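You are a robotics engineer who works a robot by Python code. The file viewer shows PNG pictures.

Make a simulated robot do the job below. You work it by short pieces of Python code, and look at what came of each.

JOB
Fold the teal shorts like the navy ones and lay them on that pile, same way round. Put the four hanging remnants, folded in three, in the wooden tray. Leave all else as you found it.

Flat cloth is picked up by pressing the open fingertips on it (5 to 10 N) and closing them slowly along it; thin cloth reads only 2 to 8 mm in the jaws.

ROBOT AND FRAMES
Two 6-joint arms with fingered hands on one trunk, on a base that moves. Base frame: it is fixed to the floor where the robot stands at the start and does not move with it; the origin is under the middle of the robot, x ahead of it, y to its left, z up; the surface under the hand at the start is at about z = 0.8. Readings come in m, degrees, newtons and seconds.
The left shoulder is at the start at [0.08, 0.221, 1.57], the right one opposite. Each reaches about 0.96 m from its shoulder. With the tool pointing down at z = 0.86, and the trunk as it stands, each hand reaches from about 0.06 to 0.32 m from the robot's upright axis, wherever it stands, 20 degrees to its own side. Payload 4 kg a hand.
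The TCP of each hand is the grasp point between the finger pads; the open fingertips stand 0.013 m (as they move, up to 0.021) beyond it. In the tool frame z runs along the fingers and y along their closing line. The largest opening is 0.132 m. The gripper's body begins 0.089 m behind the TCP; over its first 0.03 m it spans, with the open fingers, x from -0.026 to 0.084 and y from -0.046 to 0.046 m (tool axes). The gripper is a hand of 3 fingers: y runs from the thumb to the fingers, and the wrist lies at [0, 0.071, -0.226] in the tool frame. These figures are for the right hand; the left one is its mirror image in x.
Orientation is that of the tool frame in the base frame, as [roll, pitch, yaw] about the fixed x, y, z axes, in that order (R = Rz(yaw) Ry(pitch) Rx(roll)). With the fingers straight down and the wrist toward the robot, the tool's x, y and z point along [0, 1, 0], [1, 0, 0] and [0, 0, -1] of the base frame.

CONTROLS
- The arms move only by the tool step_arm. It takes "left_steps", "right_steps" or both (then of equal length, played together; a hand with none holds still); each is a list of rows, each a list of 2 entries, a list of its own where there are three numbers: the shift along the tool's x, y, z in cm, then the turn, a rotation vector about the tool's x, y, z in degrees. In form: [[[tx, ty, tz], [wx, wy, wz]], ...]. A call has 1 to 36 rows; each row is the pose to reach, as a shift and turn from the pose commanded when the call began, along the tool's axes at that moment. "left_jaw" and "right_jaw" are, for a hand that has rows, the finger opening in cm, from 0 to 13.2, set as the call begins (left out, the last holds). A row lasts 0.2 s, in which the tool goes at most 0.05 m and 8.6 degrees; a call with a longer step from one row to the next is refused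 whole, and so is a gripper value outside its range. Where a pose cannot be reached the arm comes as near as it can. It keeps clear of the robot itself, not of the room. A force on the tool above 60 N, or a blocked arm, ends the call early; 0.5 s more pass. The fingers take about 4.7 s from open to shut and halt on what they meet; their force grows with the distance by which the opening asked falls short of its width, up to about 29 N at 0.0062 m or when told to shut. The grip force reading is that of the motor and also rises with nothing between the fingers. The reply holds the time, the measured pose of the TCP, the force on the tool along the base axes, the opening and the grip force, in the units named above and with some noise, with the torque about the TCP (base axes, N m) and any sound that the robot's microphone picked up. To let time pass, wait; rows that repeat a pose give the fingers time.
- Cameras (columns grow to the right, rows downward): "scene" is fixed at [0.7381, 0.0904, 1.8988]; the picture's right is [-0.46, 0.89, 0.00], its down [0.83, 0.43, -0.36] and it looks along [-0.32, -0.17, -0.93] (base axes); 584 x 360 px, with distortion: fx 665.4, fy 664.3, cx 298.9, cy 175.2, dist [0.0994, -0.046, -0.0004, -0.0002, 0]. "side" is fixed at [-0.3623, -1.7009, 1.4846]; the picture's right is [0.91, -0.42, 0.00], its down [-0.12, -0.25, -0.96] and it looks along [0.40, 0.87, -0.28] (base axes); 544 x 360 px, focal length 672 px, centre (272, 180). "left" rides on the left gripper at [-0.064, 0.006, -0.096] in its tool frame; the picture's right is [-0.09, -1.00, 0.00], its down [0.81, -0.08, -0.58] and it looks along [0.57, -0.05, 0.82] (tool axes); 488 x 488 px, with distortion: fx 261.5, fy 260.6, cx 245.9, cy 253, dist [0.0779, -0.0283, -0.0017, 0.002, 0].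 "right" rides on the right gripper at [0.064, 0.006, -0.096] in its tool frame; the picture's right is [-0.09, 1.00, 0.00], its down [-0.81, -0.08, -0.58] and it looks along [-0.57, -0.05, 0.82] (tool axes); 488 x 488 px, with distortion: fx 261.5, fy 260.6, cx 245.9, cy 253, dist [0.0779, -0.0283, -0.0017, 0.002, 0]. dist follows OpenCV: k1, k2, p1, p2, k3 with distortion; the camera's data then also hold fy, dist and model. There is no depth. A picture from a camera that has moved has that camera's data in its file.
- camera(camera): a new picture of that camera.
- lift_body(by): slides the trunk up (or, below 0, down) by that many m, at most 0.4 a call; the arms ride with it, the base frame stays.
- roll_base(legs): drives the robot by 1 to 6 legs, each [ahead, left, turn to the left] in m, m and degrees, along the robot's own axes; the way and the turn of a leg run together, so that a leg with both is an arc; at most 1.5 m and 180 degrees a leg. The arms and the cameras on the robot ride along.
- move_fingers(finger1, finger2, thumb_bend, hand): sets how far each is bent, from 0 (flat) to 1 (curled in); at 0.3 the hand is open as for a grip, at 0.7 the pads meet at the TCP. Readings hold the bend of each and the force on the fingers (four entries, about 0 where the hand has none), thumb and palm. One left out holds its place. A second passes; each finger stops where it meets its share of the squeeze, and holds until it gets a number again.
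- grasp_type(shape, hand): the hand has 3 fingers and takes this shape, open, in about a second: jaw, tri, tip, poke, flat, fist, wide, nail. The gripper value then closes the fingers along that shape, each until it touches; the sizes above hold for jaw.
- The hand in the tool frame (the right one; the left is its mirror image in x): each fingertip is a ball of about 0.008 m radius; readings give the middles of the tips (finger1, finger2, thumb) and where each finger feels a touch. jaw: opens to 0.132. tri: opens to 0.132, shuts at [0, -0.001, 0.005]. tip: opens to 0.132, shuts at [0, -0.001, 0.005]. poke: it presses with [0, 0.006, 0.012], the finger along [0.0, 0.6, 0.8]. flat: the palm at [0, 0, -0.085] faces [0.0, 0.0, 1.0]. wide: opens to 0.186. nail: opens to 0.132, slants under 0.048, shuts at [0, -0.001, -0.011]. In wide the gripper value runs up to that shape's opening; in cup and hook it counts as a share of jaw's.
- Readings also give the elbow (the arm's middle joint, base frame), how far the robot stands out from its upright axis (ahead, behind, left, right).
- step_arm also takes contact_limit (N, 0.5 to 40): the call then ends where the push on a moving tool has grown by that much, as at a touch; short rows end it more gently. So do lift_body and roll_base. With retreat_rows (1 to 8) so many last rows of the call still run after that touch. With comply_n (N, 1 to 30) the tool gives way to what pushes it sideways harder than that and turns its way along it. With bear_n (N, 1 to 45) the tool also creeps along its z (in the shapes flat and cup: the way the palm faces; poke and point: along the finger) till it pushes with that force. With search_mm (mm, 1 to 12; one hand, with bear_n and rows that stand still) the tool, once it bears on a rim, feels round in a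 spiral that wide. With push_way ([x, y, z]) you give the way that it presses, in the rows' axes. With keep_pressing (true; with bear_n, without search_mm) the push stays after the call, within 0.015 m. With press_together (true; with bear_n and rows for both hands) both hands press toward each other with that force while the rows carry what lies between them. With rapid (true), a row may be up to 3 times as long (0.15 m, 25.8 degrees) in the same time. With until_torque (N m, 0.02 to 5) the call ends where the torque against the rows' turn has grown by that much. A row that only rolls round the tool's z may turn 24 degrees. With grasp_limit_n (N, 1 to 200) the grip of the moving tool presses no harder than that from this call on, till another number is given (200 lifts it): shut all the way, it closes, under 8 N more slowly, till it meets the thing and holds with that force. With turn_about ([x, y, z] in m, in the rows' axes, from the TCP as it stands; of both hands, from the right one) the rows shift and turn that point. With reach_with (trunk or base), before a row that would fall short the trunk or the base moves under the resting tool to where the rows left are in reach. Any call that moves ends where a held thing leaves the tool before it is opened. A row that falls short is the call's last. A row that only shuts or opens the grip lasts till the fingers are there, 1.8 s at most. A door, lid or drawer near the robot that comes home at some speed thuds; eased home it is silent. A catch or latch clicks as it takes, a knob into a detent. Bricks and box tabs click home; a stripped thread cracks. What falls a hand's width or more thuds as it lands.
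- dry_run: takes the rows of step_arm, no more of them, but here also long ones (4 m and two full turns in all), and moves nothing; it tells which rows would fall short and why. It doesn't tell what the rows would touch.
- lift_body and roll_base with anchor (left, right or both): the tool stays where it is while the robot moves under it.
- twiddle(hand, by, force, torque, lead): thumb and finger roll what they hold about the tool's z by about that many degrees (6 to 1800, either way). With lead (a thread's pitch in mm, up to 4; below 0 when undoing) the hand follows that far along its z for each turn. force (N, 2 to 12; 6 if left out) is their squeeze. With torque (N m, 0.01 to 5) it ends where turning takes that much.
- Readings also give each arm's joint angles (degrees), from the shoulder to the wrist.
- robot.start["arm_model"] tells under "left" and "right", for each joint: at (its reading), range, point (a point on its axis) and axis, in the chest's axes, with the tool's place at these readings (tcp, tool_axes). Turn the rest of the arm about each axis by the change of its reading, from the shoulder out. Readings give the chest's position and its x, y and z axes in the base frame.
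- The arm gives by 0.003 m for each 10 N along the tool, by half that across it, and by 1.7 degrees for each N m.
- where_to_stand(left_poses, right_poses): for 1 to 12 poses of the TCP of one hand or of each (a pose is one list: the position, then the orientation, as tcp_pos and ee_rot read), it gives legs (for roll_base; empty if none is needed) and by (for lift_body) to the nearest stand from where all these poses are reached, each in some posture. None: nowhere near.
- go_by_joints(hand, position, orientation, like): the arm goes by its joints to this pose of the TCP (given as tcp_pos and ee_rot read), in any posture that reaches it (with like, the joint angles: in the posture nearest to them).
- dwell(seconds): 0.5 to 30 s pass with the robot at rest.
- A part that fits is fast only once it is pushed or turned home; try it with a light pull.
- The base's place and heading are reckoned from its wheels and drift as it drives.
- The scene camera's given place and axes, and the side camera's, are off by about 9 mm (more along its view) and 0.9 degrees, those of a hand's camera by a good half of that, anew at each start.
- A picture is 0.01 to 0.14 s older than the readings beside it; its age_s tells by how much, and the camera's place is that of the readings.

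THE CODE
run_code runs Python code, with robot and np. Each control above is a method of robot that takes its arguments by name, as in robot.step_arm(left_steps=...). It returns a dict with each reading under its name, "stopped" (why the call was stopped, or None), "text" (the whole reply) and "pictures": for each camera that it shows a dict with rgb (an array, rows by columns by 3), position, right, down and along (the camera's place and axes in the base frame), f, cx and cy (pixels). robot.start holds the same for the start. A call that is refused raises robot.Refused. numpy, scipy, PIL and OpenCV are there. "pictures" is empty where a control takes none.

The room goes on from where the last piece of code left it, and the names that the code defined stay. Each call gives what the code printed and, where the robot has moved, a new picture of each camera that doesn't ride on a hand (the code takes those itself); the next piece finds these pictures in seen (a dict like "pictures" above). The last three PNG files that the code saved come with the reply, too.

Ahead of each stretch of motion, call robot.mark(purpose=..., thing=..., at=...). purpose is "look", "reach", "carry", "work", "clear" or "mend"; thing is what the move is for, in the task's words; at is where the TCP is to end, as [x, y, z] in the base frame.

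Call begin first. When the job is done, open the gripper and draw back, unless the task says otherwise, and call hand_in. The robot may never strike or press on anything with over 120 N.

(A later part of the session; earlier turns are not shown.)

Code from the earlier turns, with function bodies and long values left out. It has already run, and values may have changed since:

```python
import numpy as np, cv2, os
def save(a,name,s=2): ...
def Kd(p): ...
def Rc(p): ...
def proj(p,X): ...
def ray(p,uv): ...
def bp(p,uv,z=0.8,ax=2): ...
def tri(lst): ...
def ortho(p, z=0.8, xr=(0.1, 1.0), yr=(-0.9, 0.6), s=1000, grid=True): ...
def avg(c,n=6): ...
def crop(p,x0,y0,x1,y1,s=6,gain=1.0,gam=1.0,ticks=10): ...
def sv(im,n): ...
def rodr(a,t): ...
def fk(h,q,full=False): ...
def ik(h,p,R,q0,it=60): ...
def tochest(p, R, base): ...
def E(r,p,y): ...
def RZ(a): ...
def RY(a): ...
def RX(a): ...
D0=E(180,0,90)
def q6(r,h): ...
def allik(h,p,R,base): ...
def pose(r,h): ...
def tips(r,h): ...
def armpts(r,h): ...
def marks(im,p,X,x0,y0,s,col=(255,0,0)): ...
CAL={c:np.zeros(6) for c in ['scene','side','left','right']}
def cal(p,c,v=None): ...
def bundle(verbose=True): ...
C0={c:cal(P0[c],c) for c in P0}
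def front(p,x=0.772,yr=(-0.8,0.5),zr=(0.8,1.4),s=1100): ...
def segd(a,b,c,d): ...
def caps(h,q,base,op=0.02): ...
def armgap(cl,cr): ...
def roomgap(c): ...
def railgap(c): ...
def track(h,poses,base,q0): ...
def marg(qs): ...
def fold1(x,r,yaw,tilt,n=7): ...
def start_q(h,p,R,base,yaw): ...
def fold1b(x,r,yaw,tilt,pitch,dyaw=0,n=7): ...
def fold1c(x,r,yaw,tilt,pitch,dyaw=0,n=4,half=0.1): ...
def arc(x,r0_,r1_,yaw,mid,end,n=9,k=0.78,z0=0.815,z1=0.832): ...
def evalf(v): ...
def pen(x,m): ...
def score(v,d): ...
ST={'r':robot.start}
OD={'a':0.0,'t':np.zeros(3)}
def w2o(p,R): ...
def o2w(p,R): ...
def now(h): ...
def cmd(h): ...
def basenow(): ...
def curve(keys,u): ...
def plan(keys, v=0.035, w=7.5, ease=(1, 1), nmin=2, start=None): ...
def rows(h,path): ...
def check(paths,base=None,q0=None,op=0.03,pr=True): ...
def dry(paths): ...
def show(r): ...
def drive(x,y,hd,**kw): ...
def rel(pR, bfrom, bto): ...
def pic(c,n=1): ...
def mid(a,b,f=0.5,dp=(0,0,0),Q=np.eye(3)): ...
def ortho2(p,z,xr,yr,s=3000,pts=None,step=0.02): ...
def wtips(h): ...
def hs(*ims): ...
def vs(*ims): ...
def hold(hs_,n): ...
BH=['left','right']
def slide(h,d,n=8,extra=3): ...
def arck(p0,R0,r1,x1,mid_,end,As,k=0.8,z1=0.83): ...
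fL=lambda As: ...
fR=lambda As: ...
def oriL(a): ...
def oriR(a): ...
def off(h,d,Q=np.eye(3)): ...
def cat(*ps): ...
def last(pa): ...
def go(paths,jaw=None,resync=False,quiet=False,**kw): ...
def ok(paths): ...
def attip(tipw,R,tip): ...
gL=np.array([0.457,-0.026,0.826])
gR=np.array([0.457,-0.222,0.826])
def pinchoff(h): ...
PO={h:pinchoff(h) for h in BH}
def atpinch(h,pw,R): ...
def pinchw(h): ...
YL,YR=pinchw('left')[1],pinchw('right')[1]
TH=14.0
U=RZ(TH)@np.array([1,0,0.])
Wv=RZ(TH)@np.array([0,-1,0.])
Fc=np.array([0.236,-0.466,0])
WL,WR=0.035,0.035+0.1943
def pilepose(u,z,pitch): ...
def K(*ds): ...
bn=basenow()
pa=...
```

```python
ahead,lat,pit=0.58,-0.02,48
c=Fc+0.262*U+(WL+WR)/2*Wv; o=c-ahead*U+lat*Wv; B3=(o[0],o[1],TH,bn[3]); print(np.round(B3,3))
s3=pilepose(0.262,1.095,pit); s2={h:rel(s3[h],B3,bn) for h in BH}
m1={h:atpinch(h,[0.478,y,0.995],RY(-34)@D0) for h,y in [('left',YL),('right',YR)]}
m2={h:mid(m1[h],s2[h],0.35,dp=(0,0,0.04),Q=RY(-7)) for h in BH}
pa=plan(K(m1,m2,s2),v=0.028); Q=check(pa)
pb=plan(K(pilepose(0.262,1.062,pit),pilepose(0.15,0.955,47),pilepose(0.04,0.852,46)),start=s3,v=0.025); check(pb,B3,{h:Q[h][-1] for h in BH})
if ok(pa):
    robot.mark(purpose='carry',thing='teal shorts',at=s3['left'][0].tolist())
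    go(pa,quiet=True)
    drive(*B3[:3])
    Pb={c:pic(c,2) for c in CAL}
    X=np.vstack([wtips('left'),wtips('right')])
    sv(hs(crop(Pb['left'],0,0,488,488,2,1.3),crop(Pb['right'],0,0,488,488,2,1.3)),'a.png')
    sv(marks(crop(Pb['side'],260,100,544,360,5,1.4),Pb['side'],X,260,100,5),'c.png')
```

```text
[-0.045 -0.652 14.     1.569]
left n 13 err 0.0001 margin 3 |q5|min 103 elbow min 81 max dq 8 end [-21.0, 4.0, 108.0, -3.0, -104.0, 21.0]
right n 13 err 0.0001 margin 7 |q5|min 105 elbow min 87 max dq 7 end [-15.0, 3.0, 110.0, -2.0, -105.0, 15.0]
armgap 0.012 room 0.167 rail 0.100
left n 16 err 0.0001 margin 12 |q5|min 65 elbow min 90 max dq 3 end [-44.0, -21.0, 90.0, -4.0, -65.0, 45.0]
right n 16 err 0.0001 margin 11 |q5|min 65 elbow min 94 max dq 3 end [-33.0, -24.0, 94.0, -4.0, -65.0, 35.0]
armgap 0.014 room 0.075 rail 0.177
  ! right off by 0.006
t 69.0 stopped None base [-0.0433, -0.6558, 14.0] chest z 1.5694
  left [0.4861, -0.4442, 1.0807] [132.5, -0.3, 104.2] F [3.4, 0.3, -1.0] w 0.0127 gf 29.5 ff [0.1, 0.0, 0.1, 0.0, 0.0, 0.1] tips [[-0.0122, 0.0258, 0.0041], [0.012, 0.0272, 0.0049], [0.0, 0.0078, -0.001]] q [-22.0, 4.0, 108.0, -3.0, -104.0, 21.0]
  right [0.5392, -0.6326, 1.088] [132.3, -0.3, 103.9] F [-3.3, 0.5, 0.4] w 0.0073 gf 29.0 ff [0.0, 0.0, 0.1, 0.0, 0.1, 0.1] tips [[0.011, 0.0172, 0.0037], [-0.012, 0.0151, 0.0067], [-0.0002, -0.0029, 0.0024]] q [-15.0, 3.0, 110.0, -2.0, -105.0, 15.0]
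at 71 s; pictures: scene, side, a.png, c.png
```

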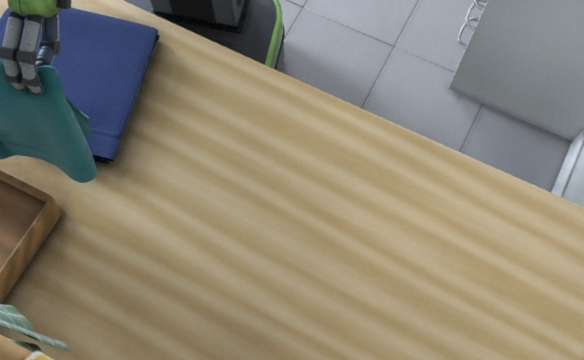

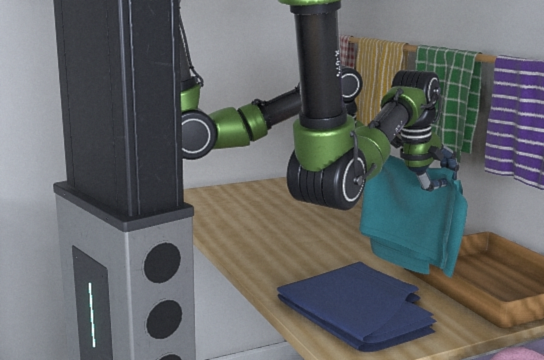

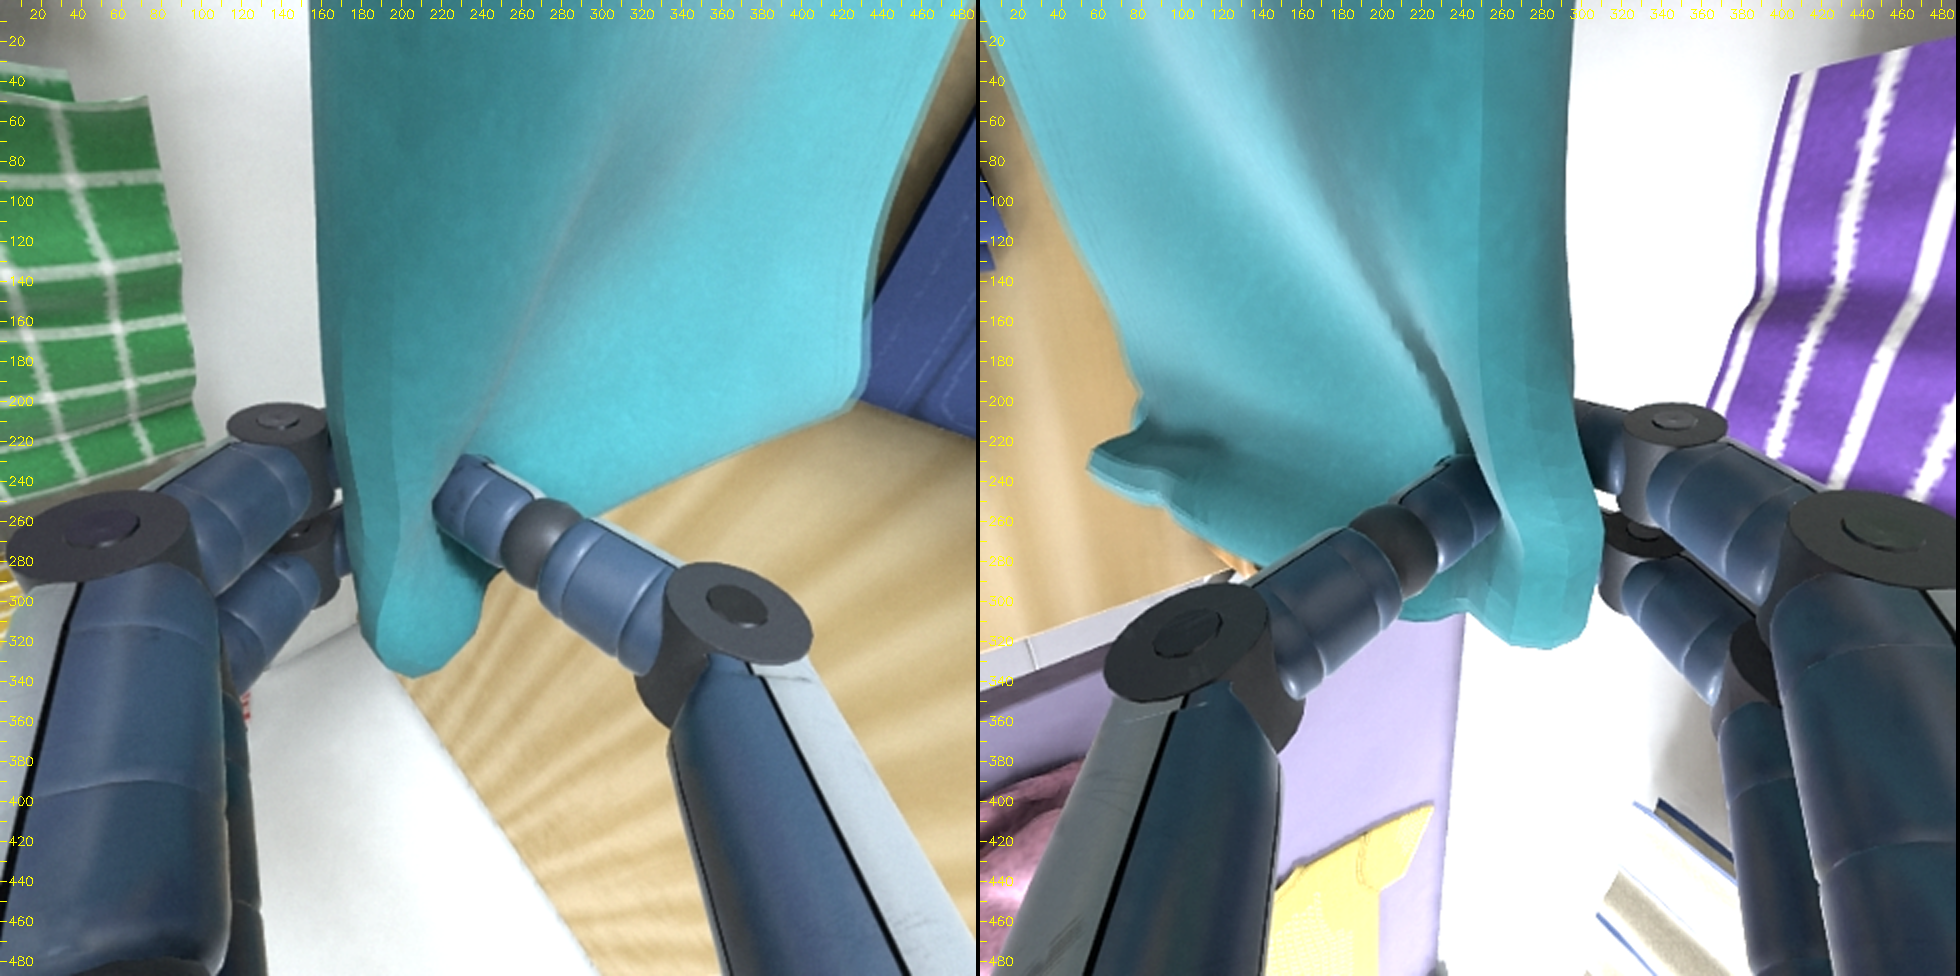

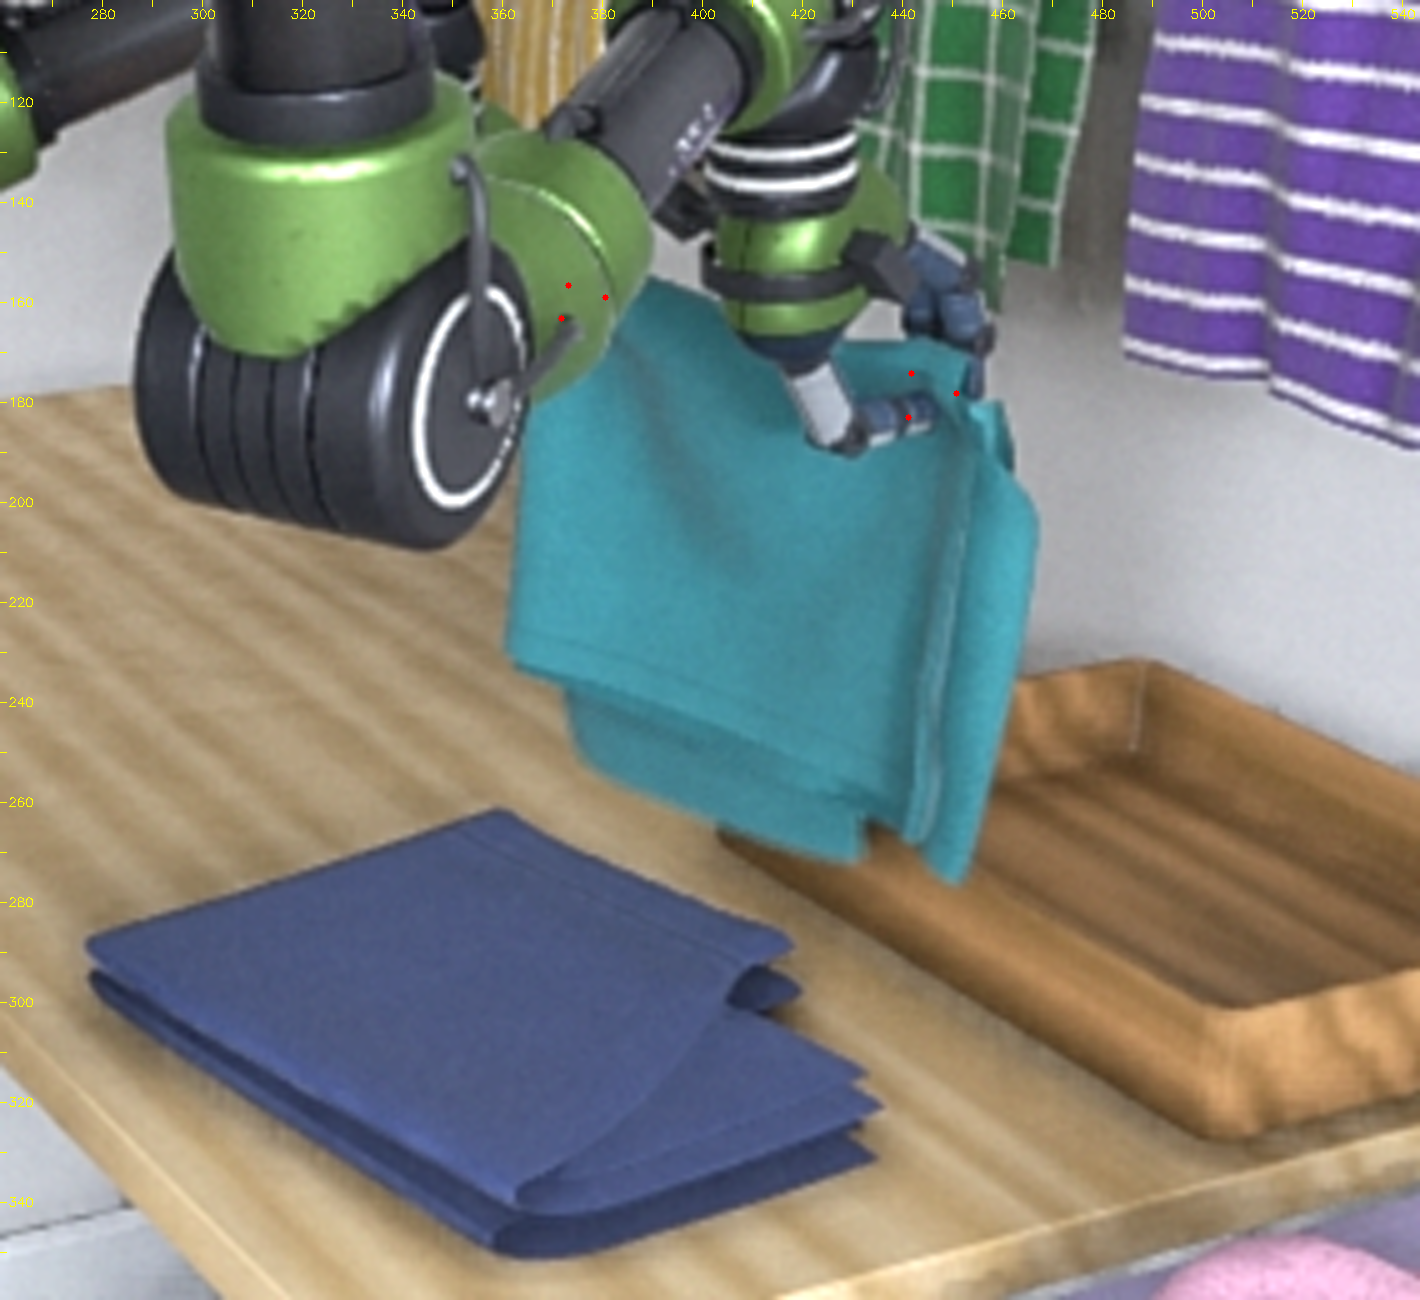

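```python
Pb={c:pic(c,3) for c in CAL}; P3=dict(Pb)
X=np.vstack([wtips('left'),wtips('right')])
sv(hs(marks(crop(Pb['scene'],0,0,170,200,5,1.4),Pb['scene'],X,0,0,5),marks(crop(Pb['side'],350,130,490,300,6,1.4),Pb['side'],X,350,130,6)),'a.png')
kn=np.array([[0.875,0.447,0.8],[0.494,-0.402,0.826],[0.532,-0.592,0.826],[0.487,-0.701,0.822],[0.6,0.447,0.8],[0.4,0.447,0.8],[0.5,-0.81,0.8],[0.6,-0.81,0.8]])
sv(hs(marks(crop(Pb['left'],0,0,488,488,2,1.1),Pb['left'],kn,0,0,2),marks(crop(Pb['right'],0,0,488,488,2,1.1),Pb['right'],kn,0,0,2)),'b.png')
```

```text
at 75 s; pictures: a.png, b.png
```

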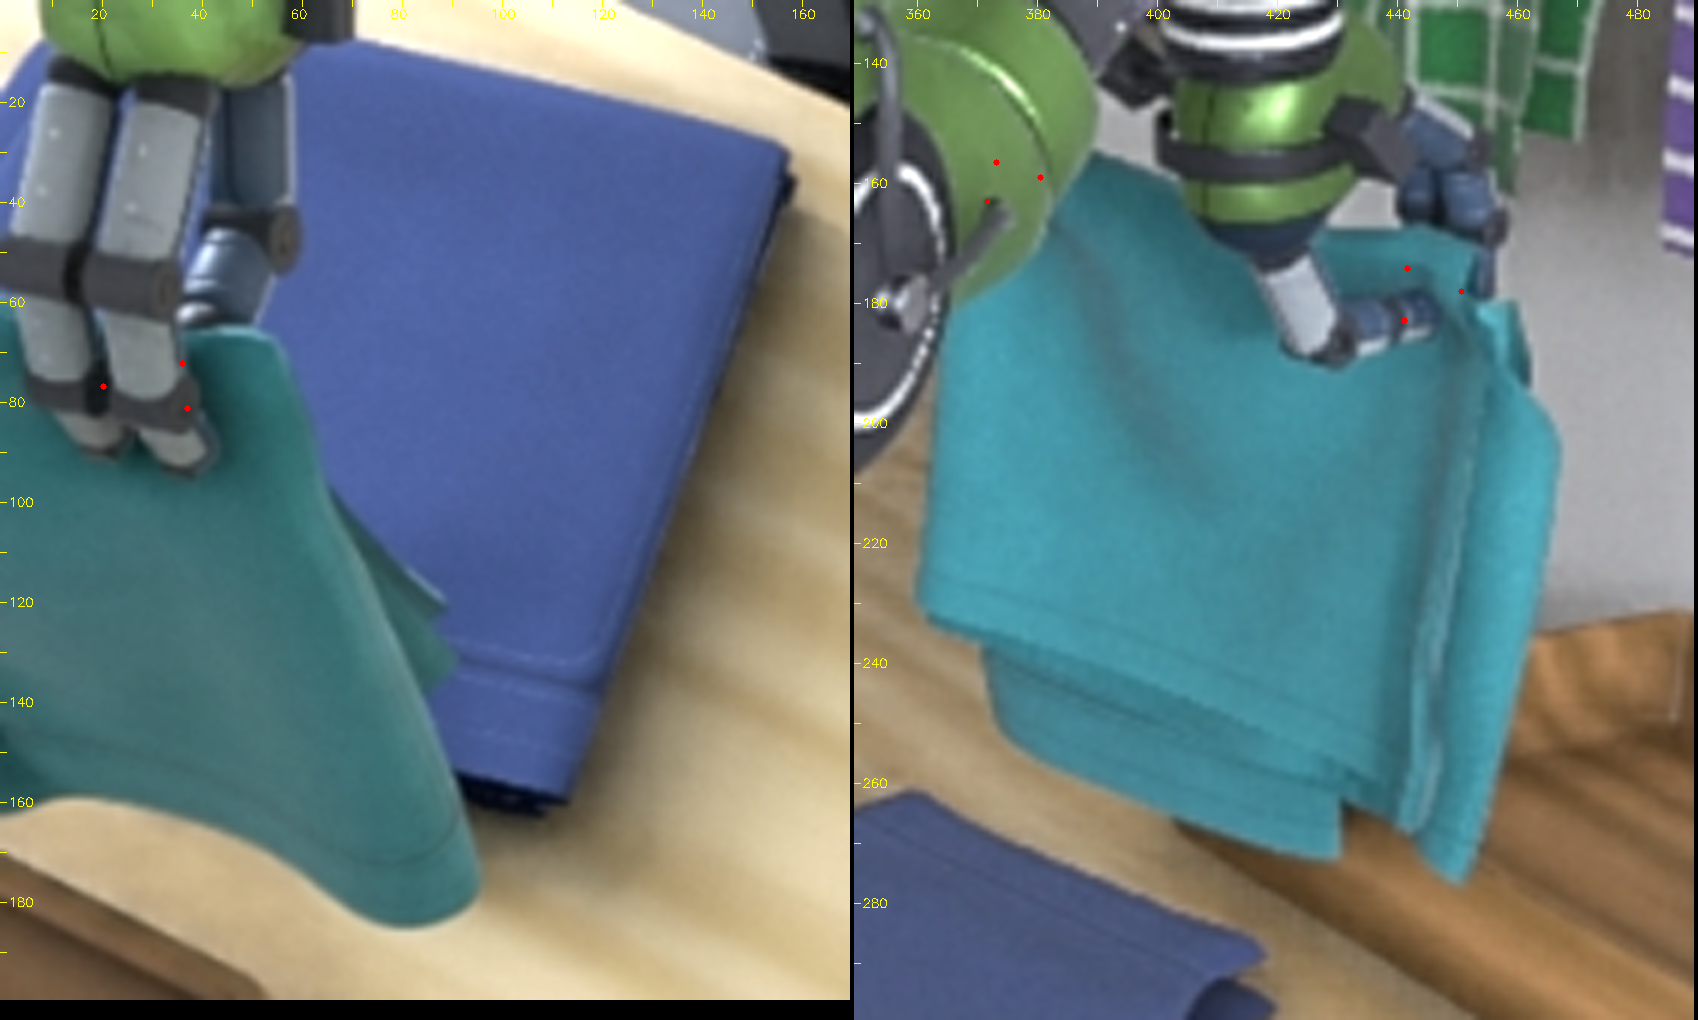

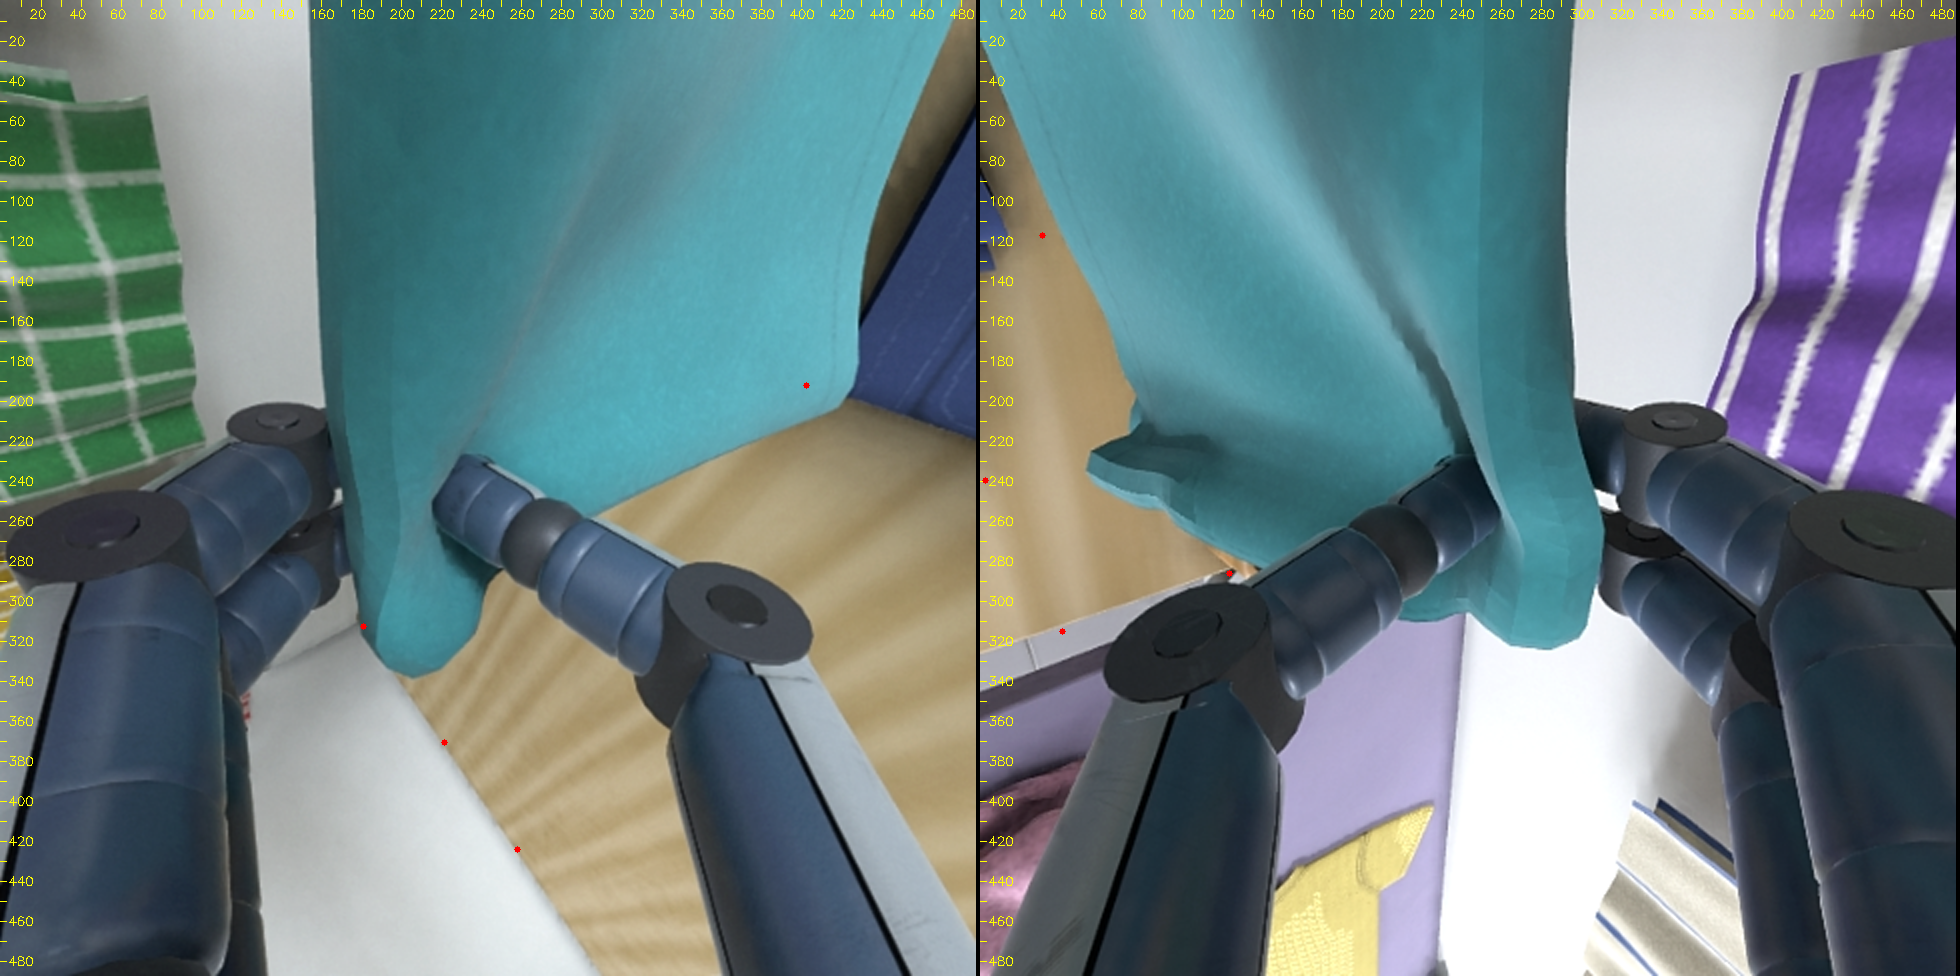

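```python
print(tri([(Pb['scene'],(88,182)),(Pb['side'],(374,252))]),tri([(Pb['scene'],(89,121)),(Pb['side'],(361,231))]))
OD['t']=np.array([0.009,0.005,0])
pa=plan(K(pilepose(0.250,1.062,48),pilepose(0.150,0.962,47),pilepose(0.042,0.856,46)),v=0.018); check(pa)
if ok(pa):
    robot.mark(purpose='carry',thing='teal shorts',at=pa['left'][-1][0].tolist())
    go(pa)
    Pb={c:pic(c,2) for c in CAL}
    sv(hs(crop(Pb['left'],0,0,488,488,2,1.2),crop(Pb['right'],0,0,488,488,2,1.2)),'a.png')
    sv(hs(crop(Pb['scene'],0,0,190,200,4,1.4),crop(Pb['side'],260,200,460,360,5,1.4)),'b.png')
```

```text
(array([ 0.54443771, -0.40400291,  0.84196653]), [0.0072, 0.0072]) (array([ 0.47569013, -0.43015605,  0.91745007]), [0.0014, 0.0014])
left n 21 err 0.0001 margin 12 |q5|min 65 elbow min 92 max dq 2 end [-45.0, -22.0, 92.0, -5.0, -65.0, 47.0]
right n 21 err 0.0002 margin 11 |q5|min 65 elbow min 95 max dq 2 end [-35.0, -25.0, 95.0, -4.0, -65.0, 37.0]
armgap 0.013 room 0.079 rail 0.172
t 79.6 stopped None base [-0.0432, -0.6557, 14.0] chest z 1.5694
  left [0.2725, -0.4917, 0.8455] [134.0, 0.3, 103.8] F [3.9, 1.1, 1.6] w 0.0127 gf 29.1 ff [0.0, 0.1, 0.1, 0.0, 0.0, 0.0] tips [[-0.0122, 0.0258, 0.0041], [0.0118, 0.0272, 0.0038], [0.0, 0.0078, -0.001]] q [-44.0, -22.0, 92.0, -4.0, -65.0, 46.0]
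  right [0.3263, -0.6785, 0.8549] [133.9, 0.2, 104.1] F [-2.2, -0.5, 1.7] w 0.0073 gf 28.7 ff [0.1, 0.0, 0.0, 0.0, 0.0, 0.0] tips [[0.011, 0.0172, 0.0037], [-0.012, 0.0151, 0.0067], [-0.0002, -0.0029, 0.0024]] q [-35.0, -25.0, 95.0, -4.0, -65.0, 36.0]
   ["left joints allow a turn about the tool's z of: [240.0, -80.0]", "right joints allow a turn about the tool's z of: [100.0, -220.0]"]
at 80 s; pictures: scene, side, a.png, b.png
```

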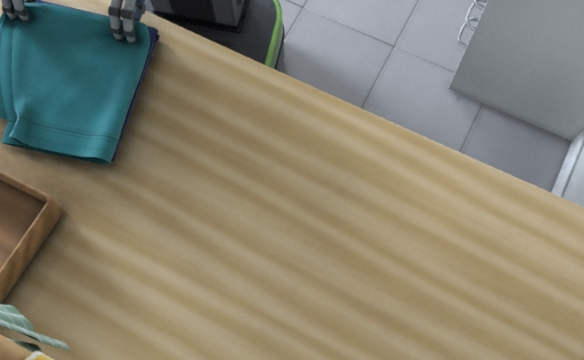

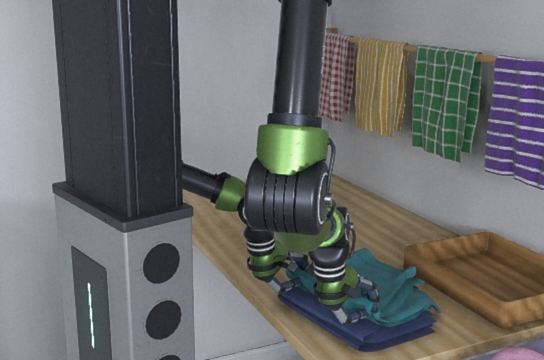

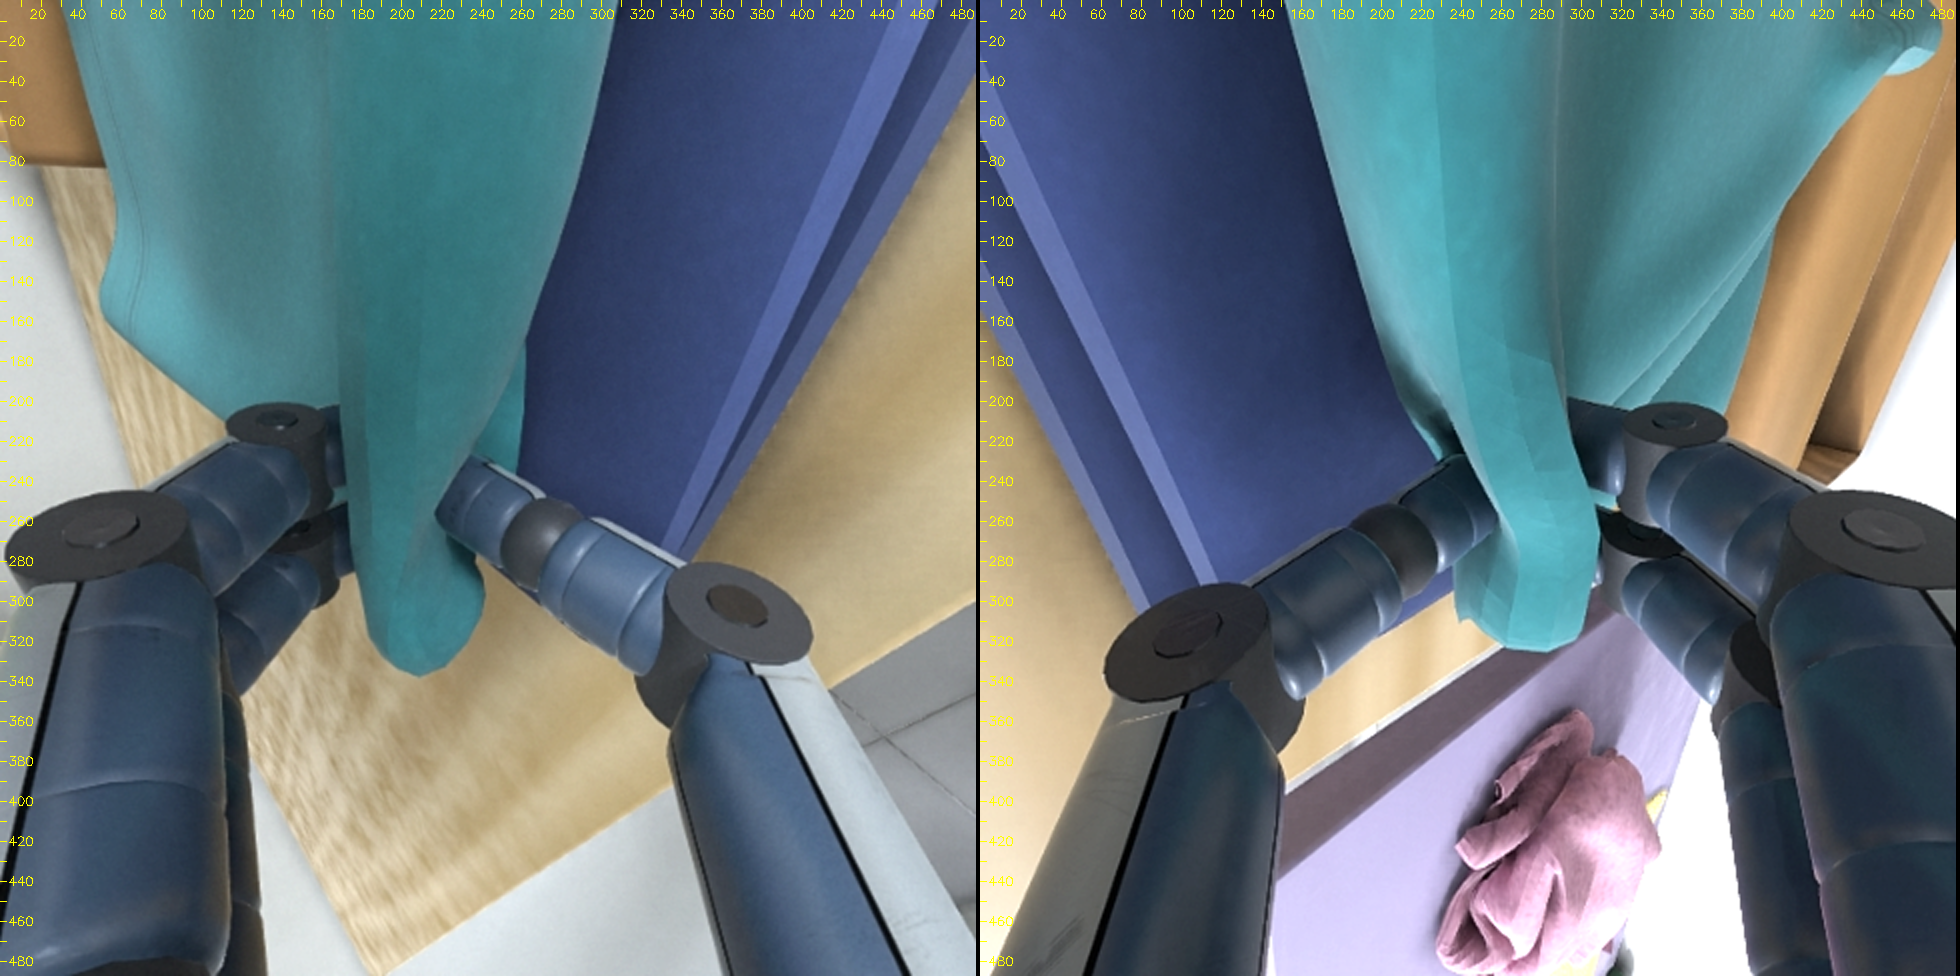

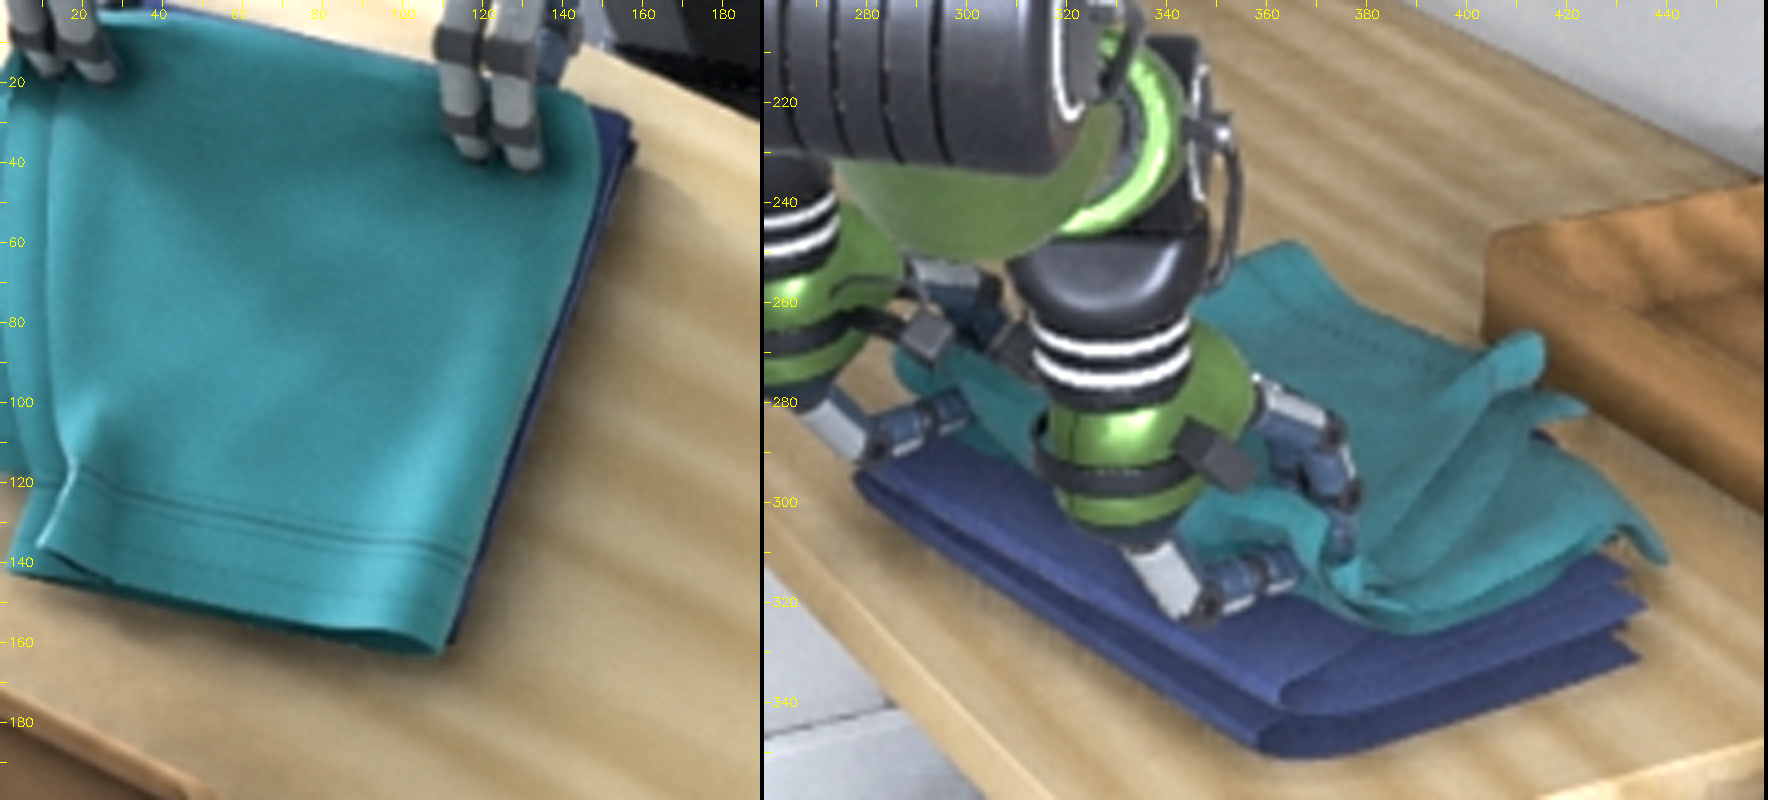

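```python
ty=cmd('left')[1][:,1]
a={h:[off(h,ty*0.0027*(i+1)+np.array([0,0,0.0005*(i+1)])-U*0.001*(i+1)) for i in range(6)] for h in BH}
s=last(a)
b=plan({h:[(s[h][0]-U*0.05+[0,0,0.003],s[h][1]),(s[h][0]-U*0.06+[0,0,0.075],RZ(TH)@RY(-42)@D0)] for h in BH},v=0.02,start=s,ease=(0,1))
pa=cat(a,b); check(pa,op=0.045)
if ok(pa):
    robot.mark(purpose='clear',thing='teal shorts',at=pa['left'][-1][0].tolist())
    go(pa,jaw=4.5)
    Pb={c:pic(c,2) for c in CAL}
    sv(hs(crop(Pb['left'],0,0,488,488,2,1.2),crop(Pb['right'],0,0,488,488,2,1.2)),'a.png')
    sv(hs(crop(Pb['scene'],0,0,190,200,4,1.4),crop(Pb['side'],260,200,460,360,5,1.4)),'b.png')
```

```text
left n 14 err 0.0001 margin 33 |q5|min 66 elbow min 92 max dq 4 end [-54.0, -31.0, 114.0, -2.0, -82.0, 54.0]
right n 14 err 0.0001 margin 30 |q5|min 66 elbow min 96 max dq 4 end [-44.0, -35.0, 117.0, -1.0, -81.0, 44.0]
armgap 0.014 room 0.082 rail 0.412
t 83.8 stopped None base [-0.0432, -0.6557, 14.0] chest z 1.5694
  left [0.2193, -0.5052, 0.9341] [138.0, 0.2, 103.8] F [2.2, 1.8, 0.5] w 0.0456 gf 0.1 ff [0.0, 0.1, 0.1, 0.1, 0.1, 0.1] tips [[-0.0121, 0.0307, 0.0052], [0.0123, 0.0305, 0.0049], [-0.0002, -0.0326, 0.0038]] q [-53.0, -31.0, 114.0, -2.0, -82.0, 53.0]
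  right [0.2738, -0.6915, 0.9441] [138.1, 0.2, 104.2] F [-2.6, -0.9, 1.6] w 0.0462 gf 0.1 ff [0.1, 0.1, 0.0, 0.0, 0.0, 0.0] tips [[0.0121, 0.0315, 0.005], [-0.0112, 0.0312, 0.0053], [-0.0003, -0.0325, 0.0041]] q [-43.0, -34.0, 117.0, -2.0, -82.0, 43.0]
   ["left joints allow a turn about the tool's z of: [250.0, -80.0]", "right joints allow a turn about the tool's z of: [260.0, -320.0]"]
at 84 s; pictures: scene, side, a.png, b.png
```

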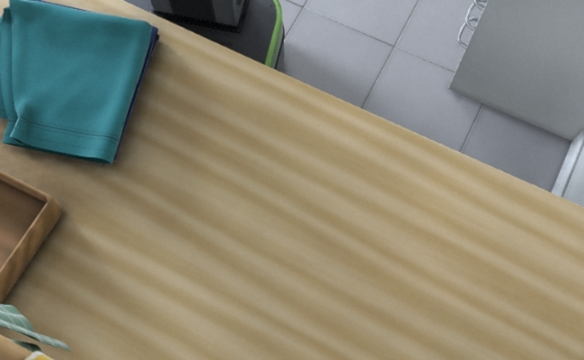

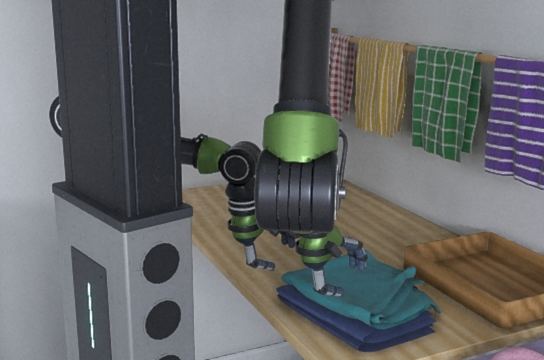

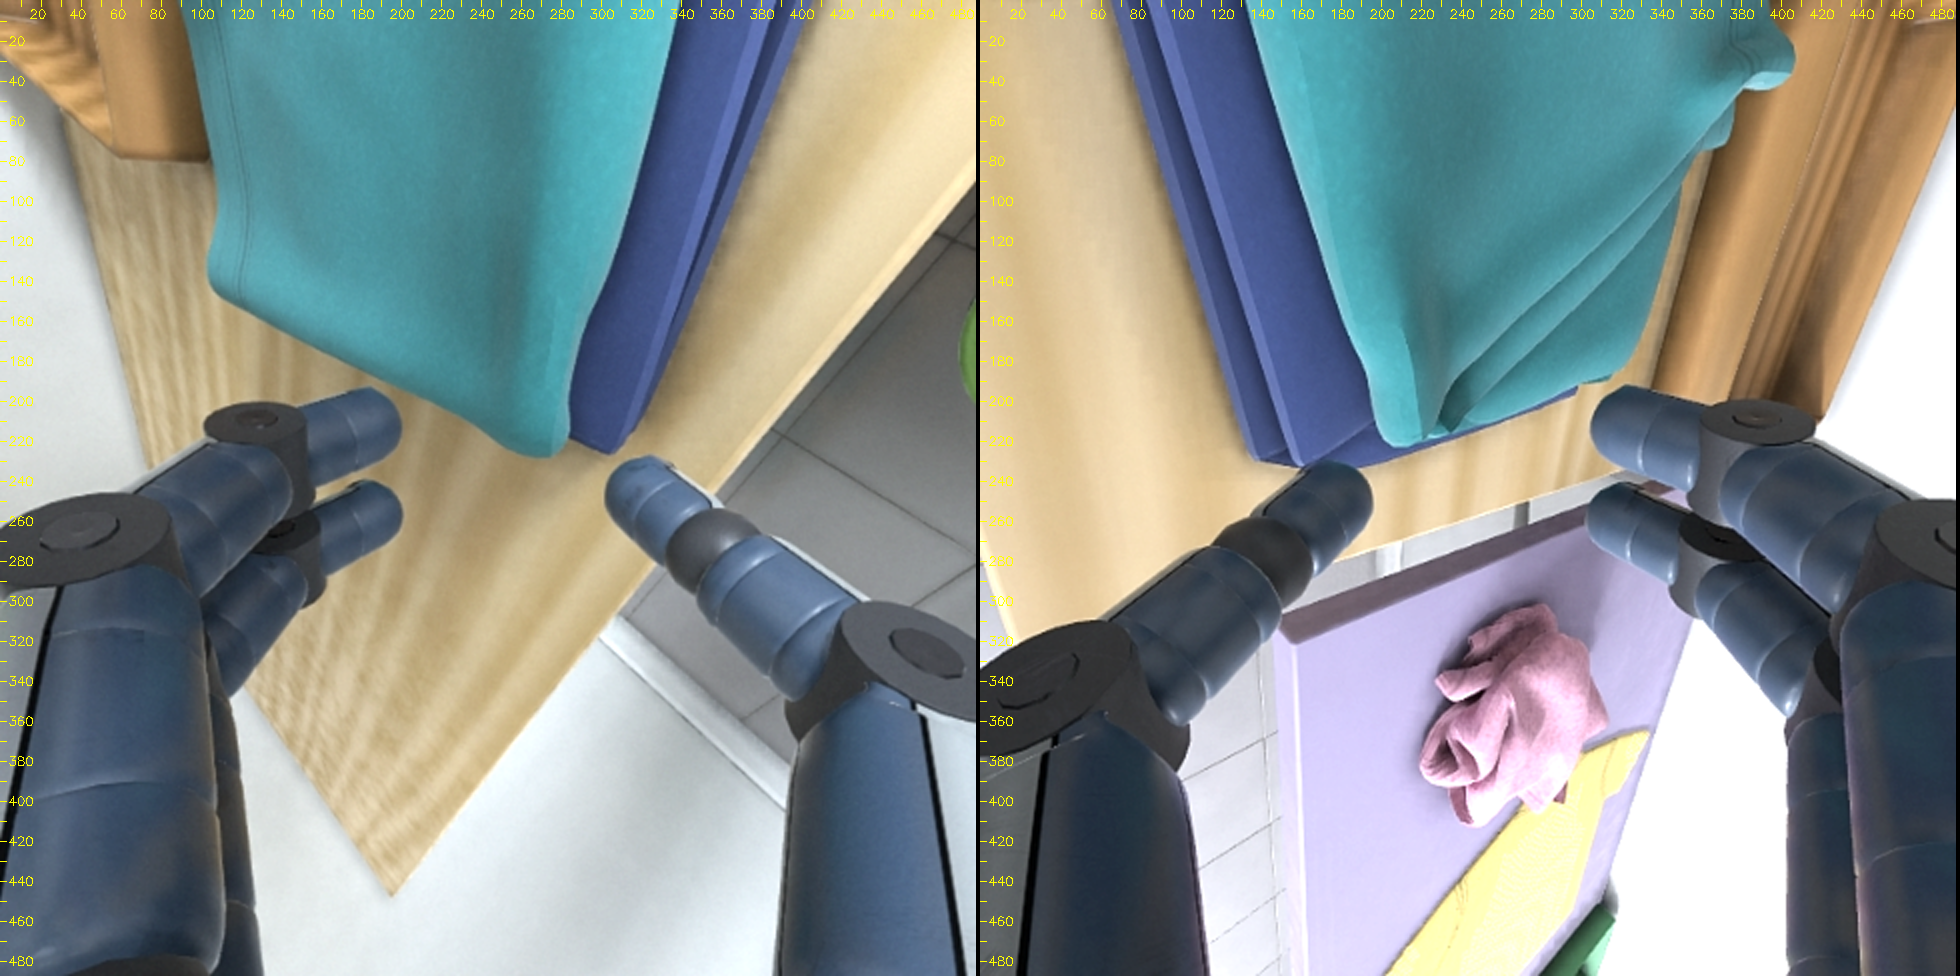

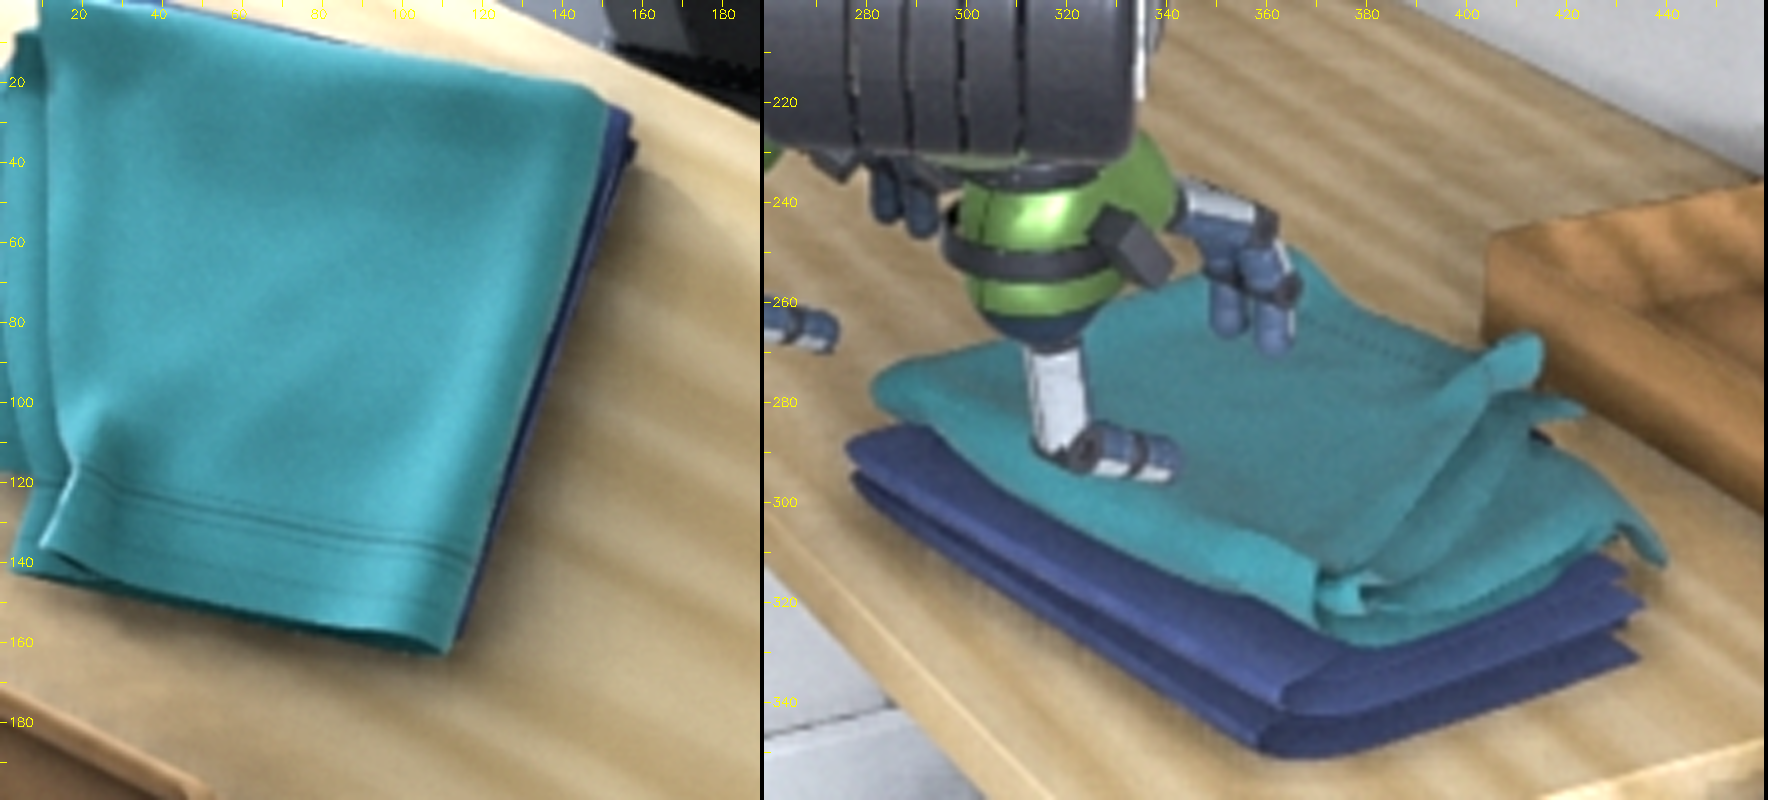

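```python
def uw(X): d=np.array(X)-Fc; return np.array([d@U,d@Wv,X[2]]).round(3)
for n,l in [('fold L',[(Pb['scene'],(149,25)),(Pb['side'],(282,277)),(Pb['left'],(270,226))]),('fold R',[(Pb['side'],(370,314)),(Pb['right'],(211,220))]),
 ('waist C',[(Pb['scene'],(110.5,163)),(Pb['side'],(365,250))]),('waist top corner',[(Pb['scene'],(8.5,136)),(Pb['side'],(413,267))]),('waist low corner',[(Pb['scene'],(1.5,142.5)),(Pb['side'],(424,281))]),
 ('hem corner',[(Pb['side'],(440,312)),(Pb['right'],(314,190))]),('navy F',[(Pb['scene'],(156.5,27.5)),(Pb['side'],(275.7,288)),(Pb['left'],(308,224))])]:
    X,e=tri(l); print(n,X.round(3),uw(X),e)
```

```text
fold L [ 0.248 -0.467  0.86 ] [0.011 0.004 0.86 ] [0.0018, 0.0033, 0.0038]
fold R [ 0.317 -0.713  0.863] [0.019 0.259 0.863] [0.004, 0.004]
waist C [ 0.51  -0.393  0.849] [ 0.283 -0.004  0.849] [0.005, 0.005]
waist top corner [ 0.542 -0.559  0.863] [0.274 0.164 0.863] [0.0029, 0.0029]
waist low corner [ 0.554 -0.581  0.835] [0.281 0.189 0.835] [0.0001, 0.0001]
hem corner [ 0.496 -0.71   0.829] [0.193 0.3   0.829] [0.0013, 0.0013]
navy F [ 0.233 -0.468  0.833] [-0.004  0.001  0.833] [0.0012, 0.0002, 0.0014]
at 84 s; pictures: none, as the robot has not moved
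```

```python
def shift(p,d): q=dict(p); q['position']=p['position']+np.array(d); return q
R3=shift(P3['right'],OD['t']); L3=shift(P3['left'],OD['t']); Sd=C0['side']
print('purple +y corner',tri([(R3,(404,37)),(Sd,(484,170.5))]))
print('purple crest',tri([(R3,(387,148)),(Sd,(513,176))]))
print('green -y corner',tri([(L3,(73,47)),(Sd,(459.5,162))]),'back',tri([(L3,(34,34)),(Sd,(471,153))]))
print('green +y corner',tri([(L3,(102,222)),(Sd,(411.5,145))]))
# thumb knuckle in the tool frame (opening 4.5 cm)
p,R=now('right'); n=R[:,0]
for nm,uv in [('tip',(339.5,291.5)),('dist joint',(334,291)),('knuckle',(322,289.5)),('thumb root',(317,268)),('palm',(317,252))]:
    v=ray(Pb['side'],uv)[0]; o=Pb['side']['position']; X=o+v*((p-o)@n)/(v@n); print(nm,(R.T@(X-p)).round(3))
# tray
print('tray near-left top',bp(Pb['left'],[(57,78)],0.858).round(3),'bottom',bp(Pb['left'],[(103,80)],0.8).round(3))
print('tray rim in scene',bp(C0['scene'],[(50,196),(46,199.5),(0,172),(0,178),(7,259),(12,259)],0.86).round(3))
sv(hs(crop(R3,330,0,488,260,4),crop(L3,0,0,140,260,4)),'a.png')
```

```text
purple +y corner (array([ 0.77863741, -0.50089639,  1.05046858]), [0.0, 0.0])
purple crest (array([ 0.78505039, -0.58903718,  1.05982639]), [0.0012, 0.0012])
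green -y corner (array([ 0.76195901, -0.43100414,  1.05884024]), [0.0018, 0.0018]) back (array([ 0.79951327, -0.42764466,  1.07795469]), [0.0023, 0.0023])
green +y corner (array([ 0.77105411, -0.21950995,  1.05801998]), [0.0034, 0.0034])
tip [ 0.    -0.028  0.009]
dist joint [-0.    -0.036 -0.005]
knuckle [-0.    -0.051 -0.036]
thumb root [-0.   -0.03 -0.08]
palm [-0.    -0.009 -0.104]
tray near-left top [[ 0.63  -0.426  0.858]] bottom [[ 0.625 -0.428  0.8  ]]
tray rim in scene [[ 0.602 -0.44   0.86 ]
 [ 0.61  -0.443  0.86 ]
 [ 0.603 -0.536  0.86 ]
 [ 0.612 -0.53   0.86 ]
 [ 0.718 -0.439  0.86 ]
 [ 0.715 -0.432  0.86 ]]
at 84 s; pictures: a.png
```

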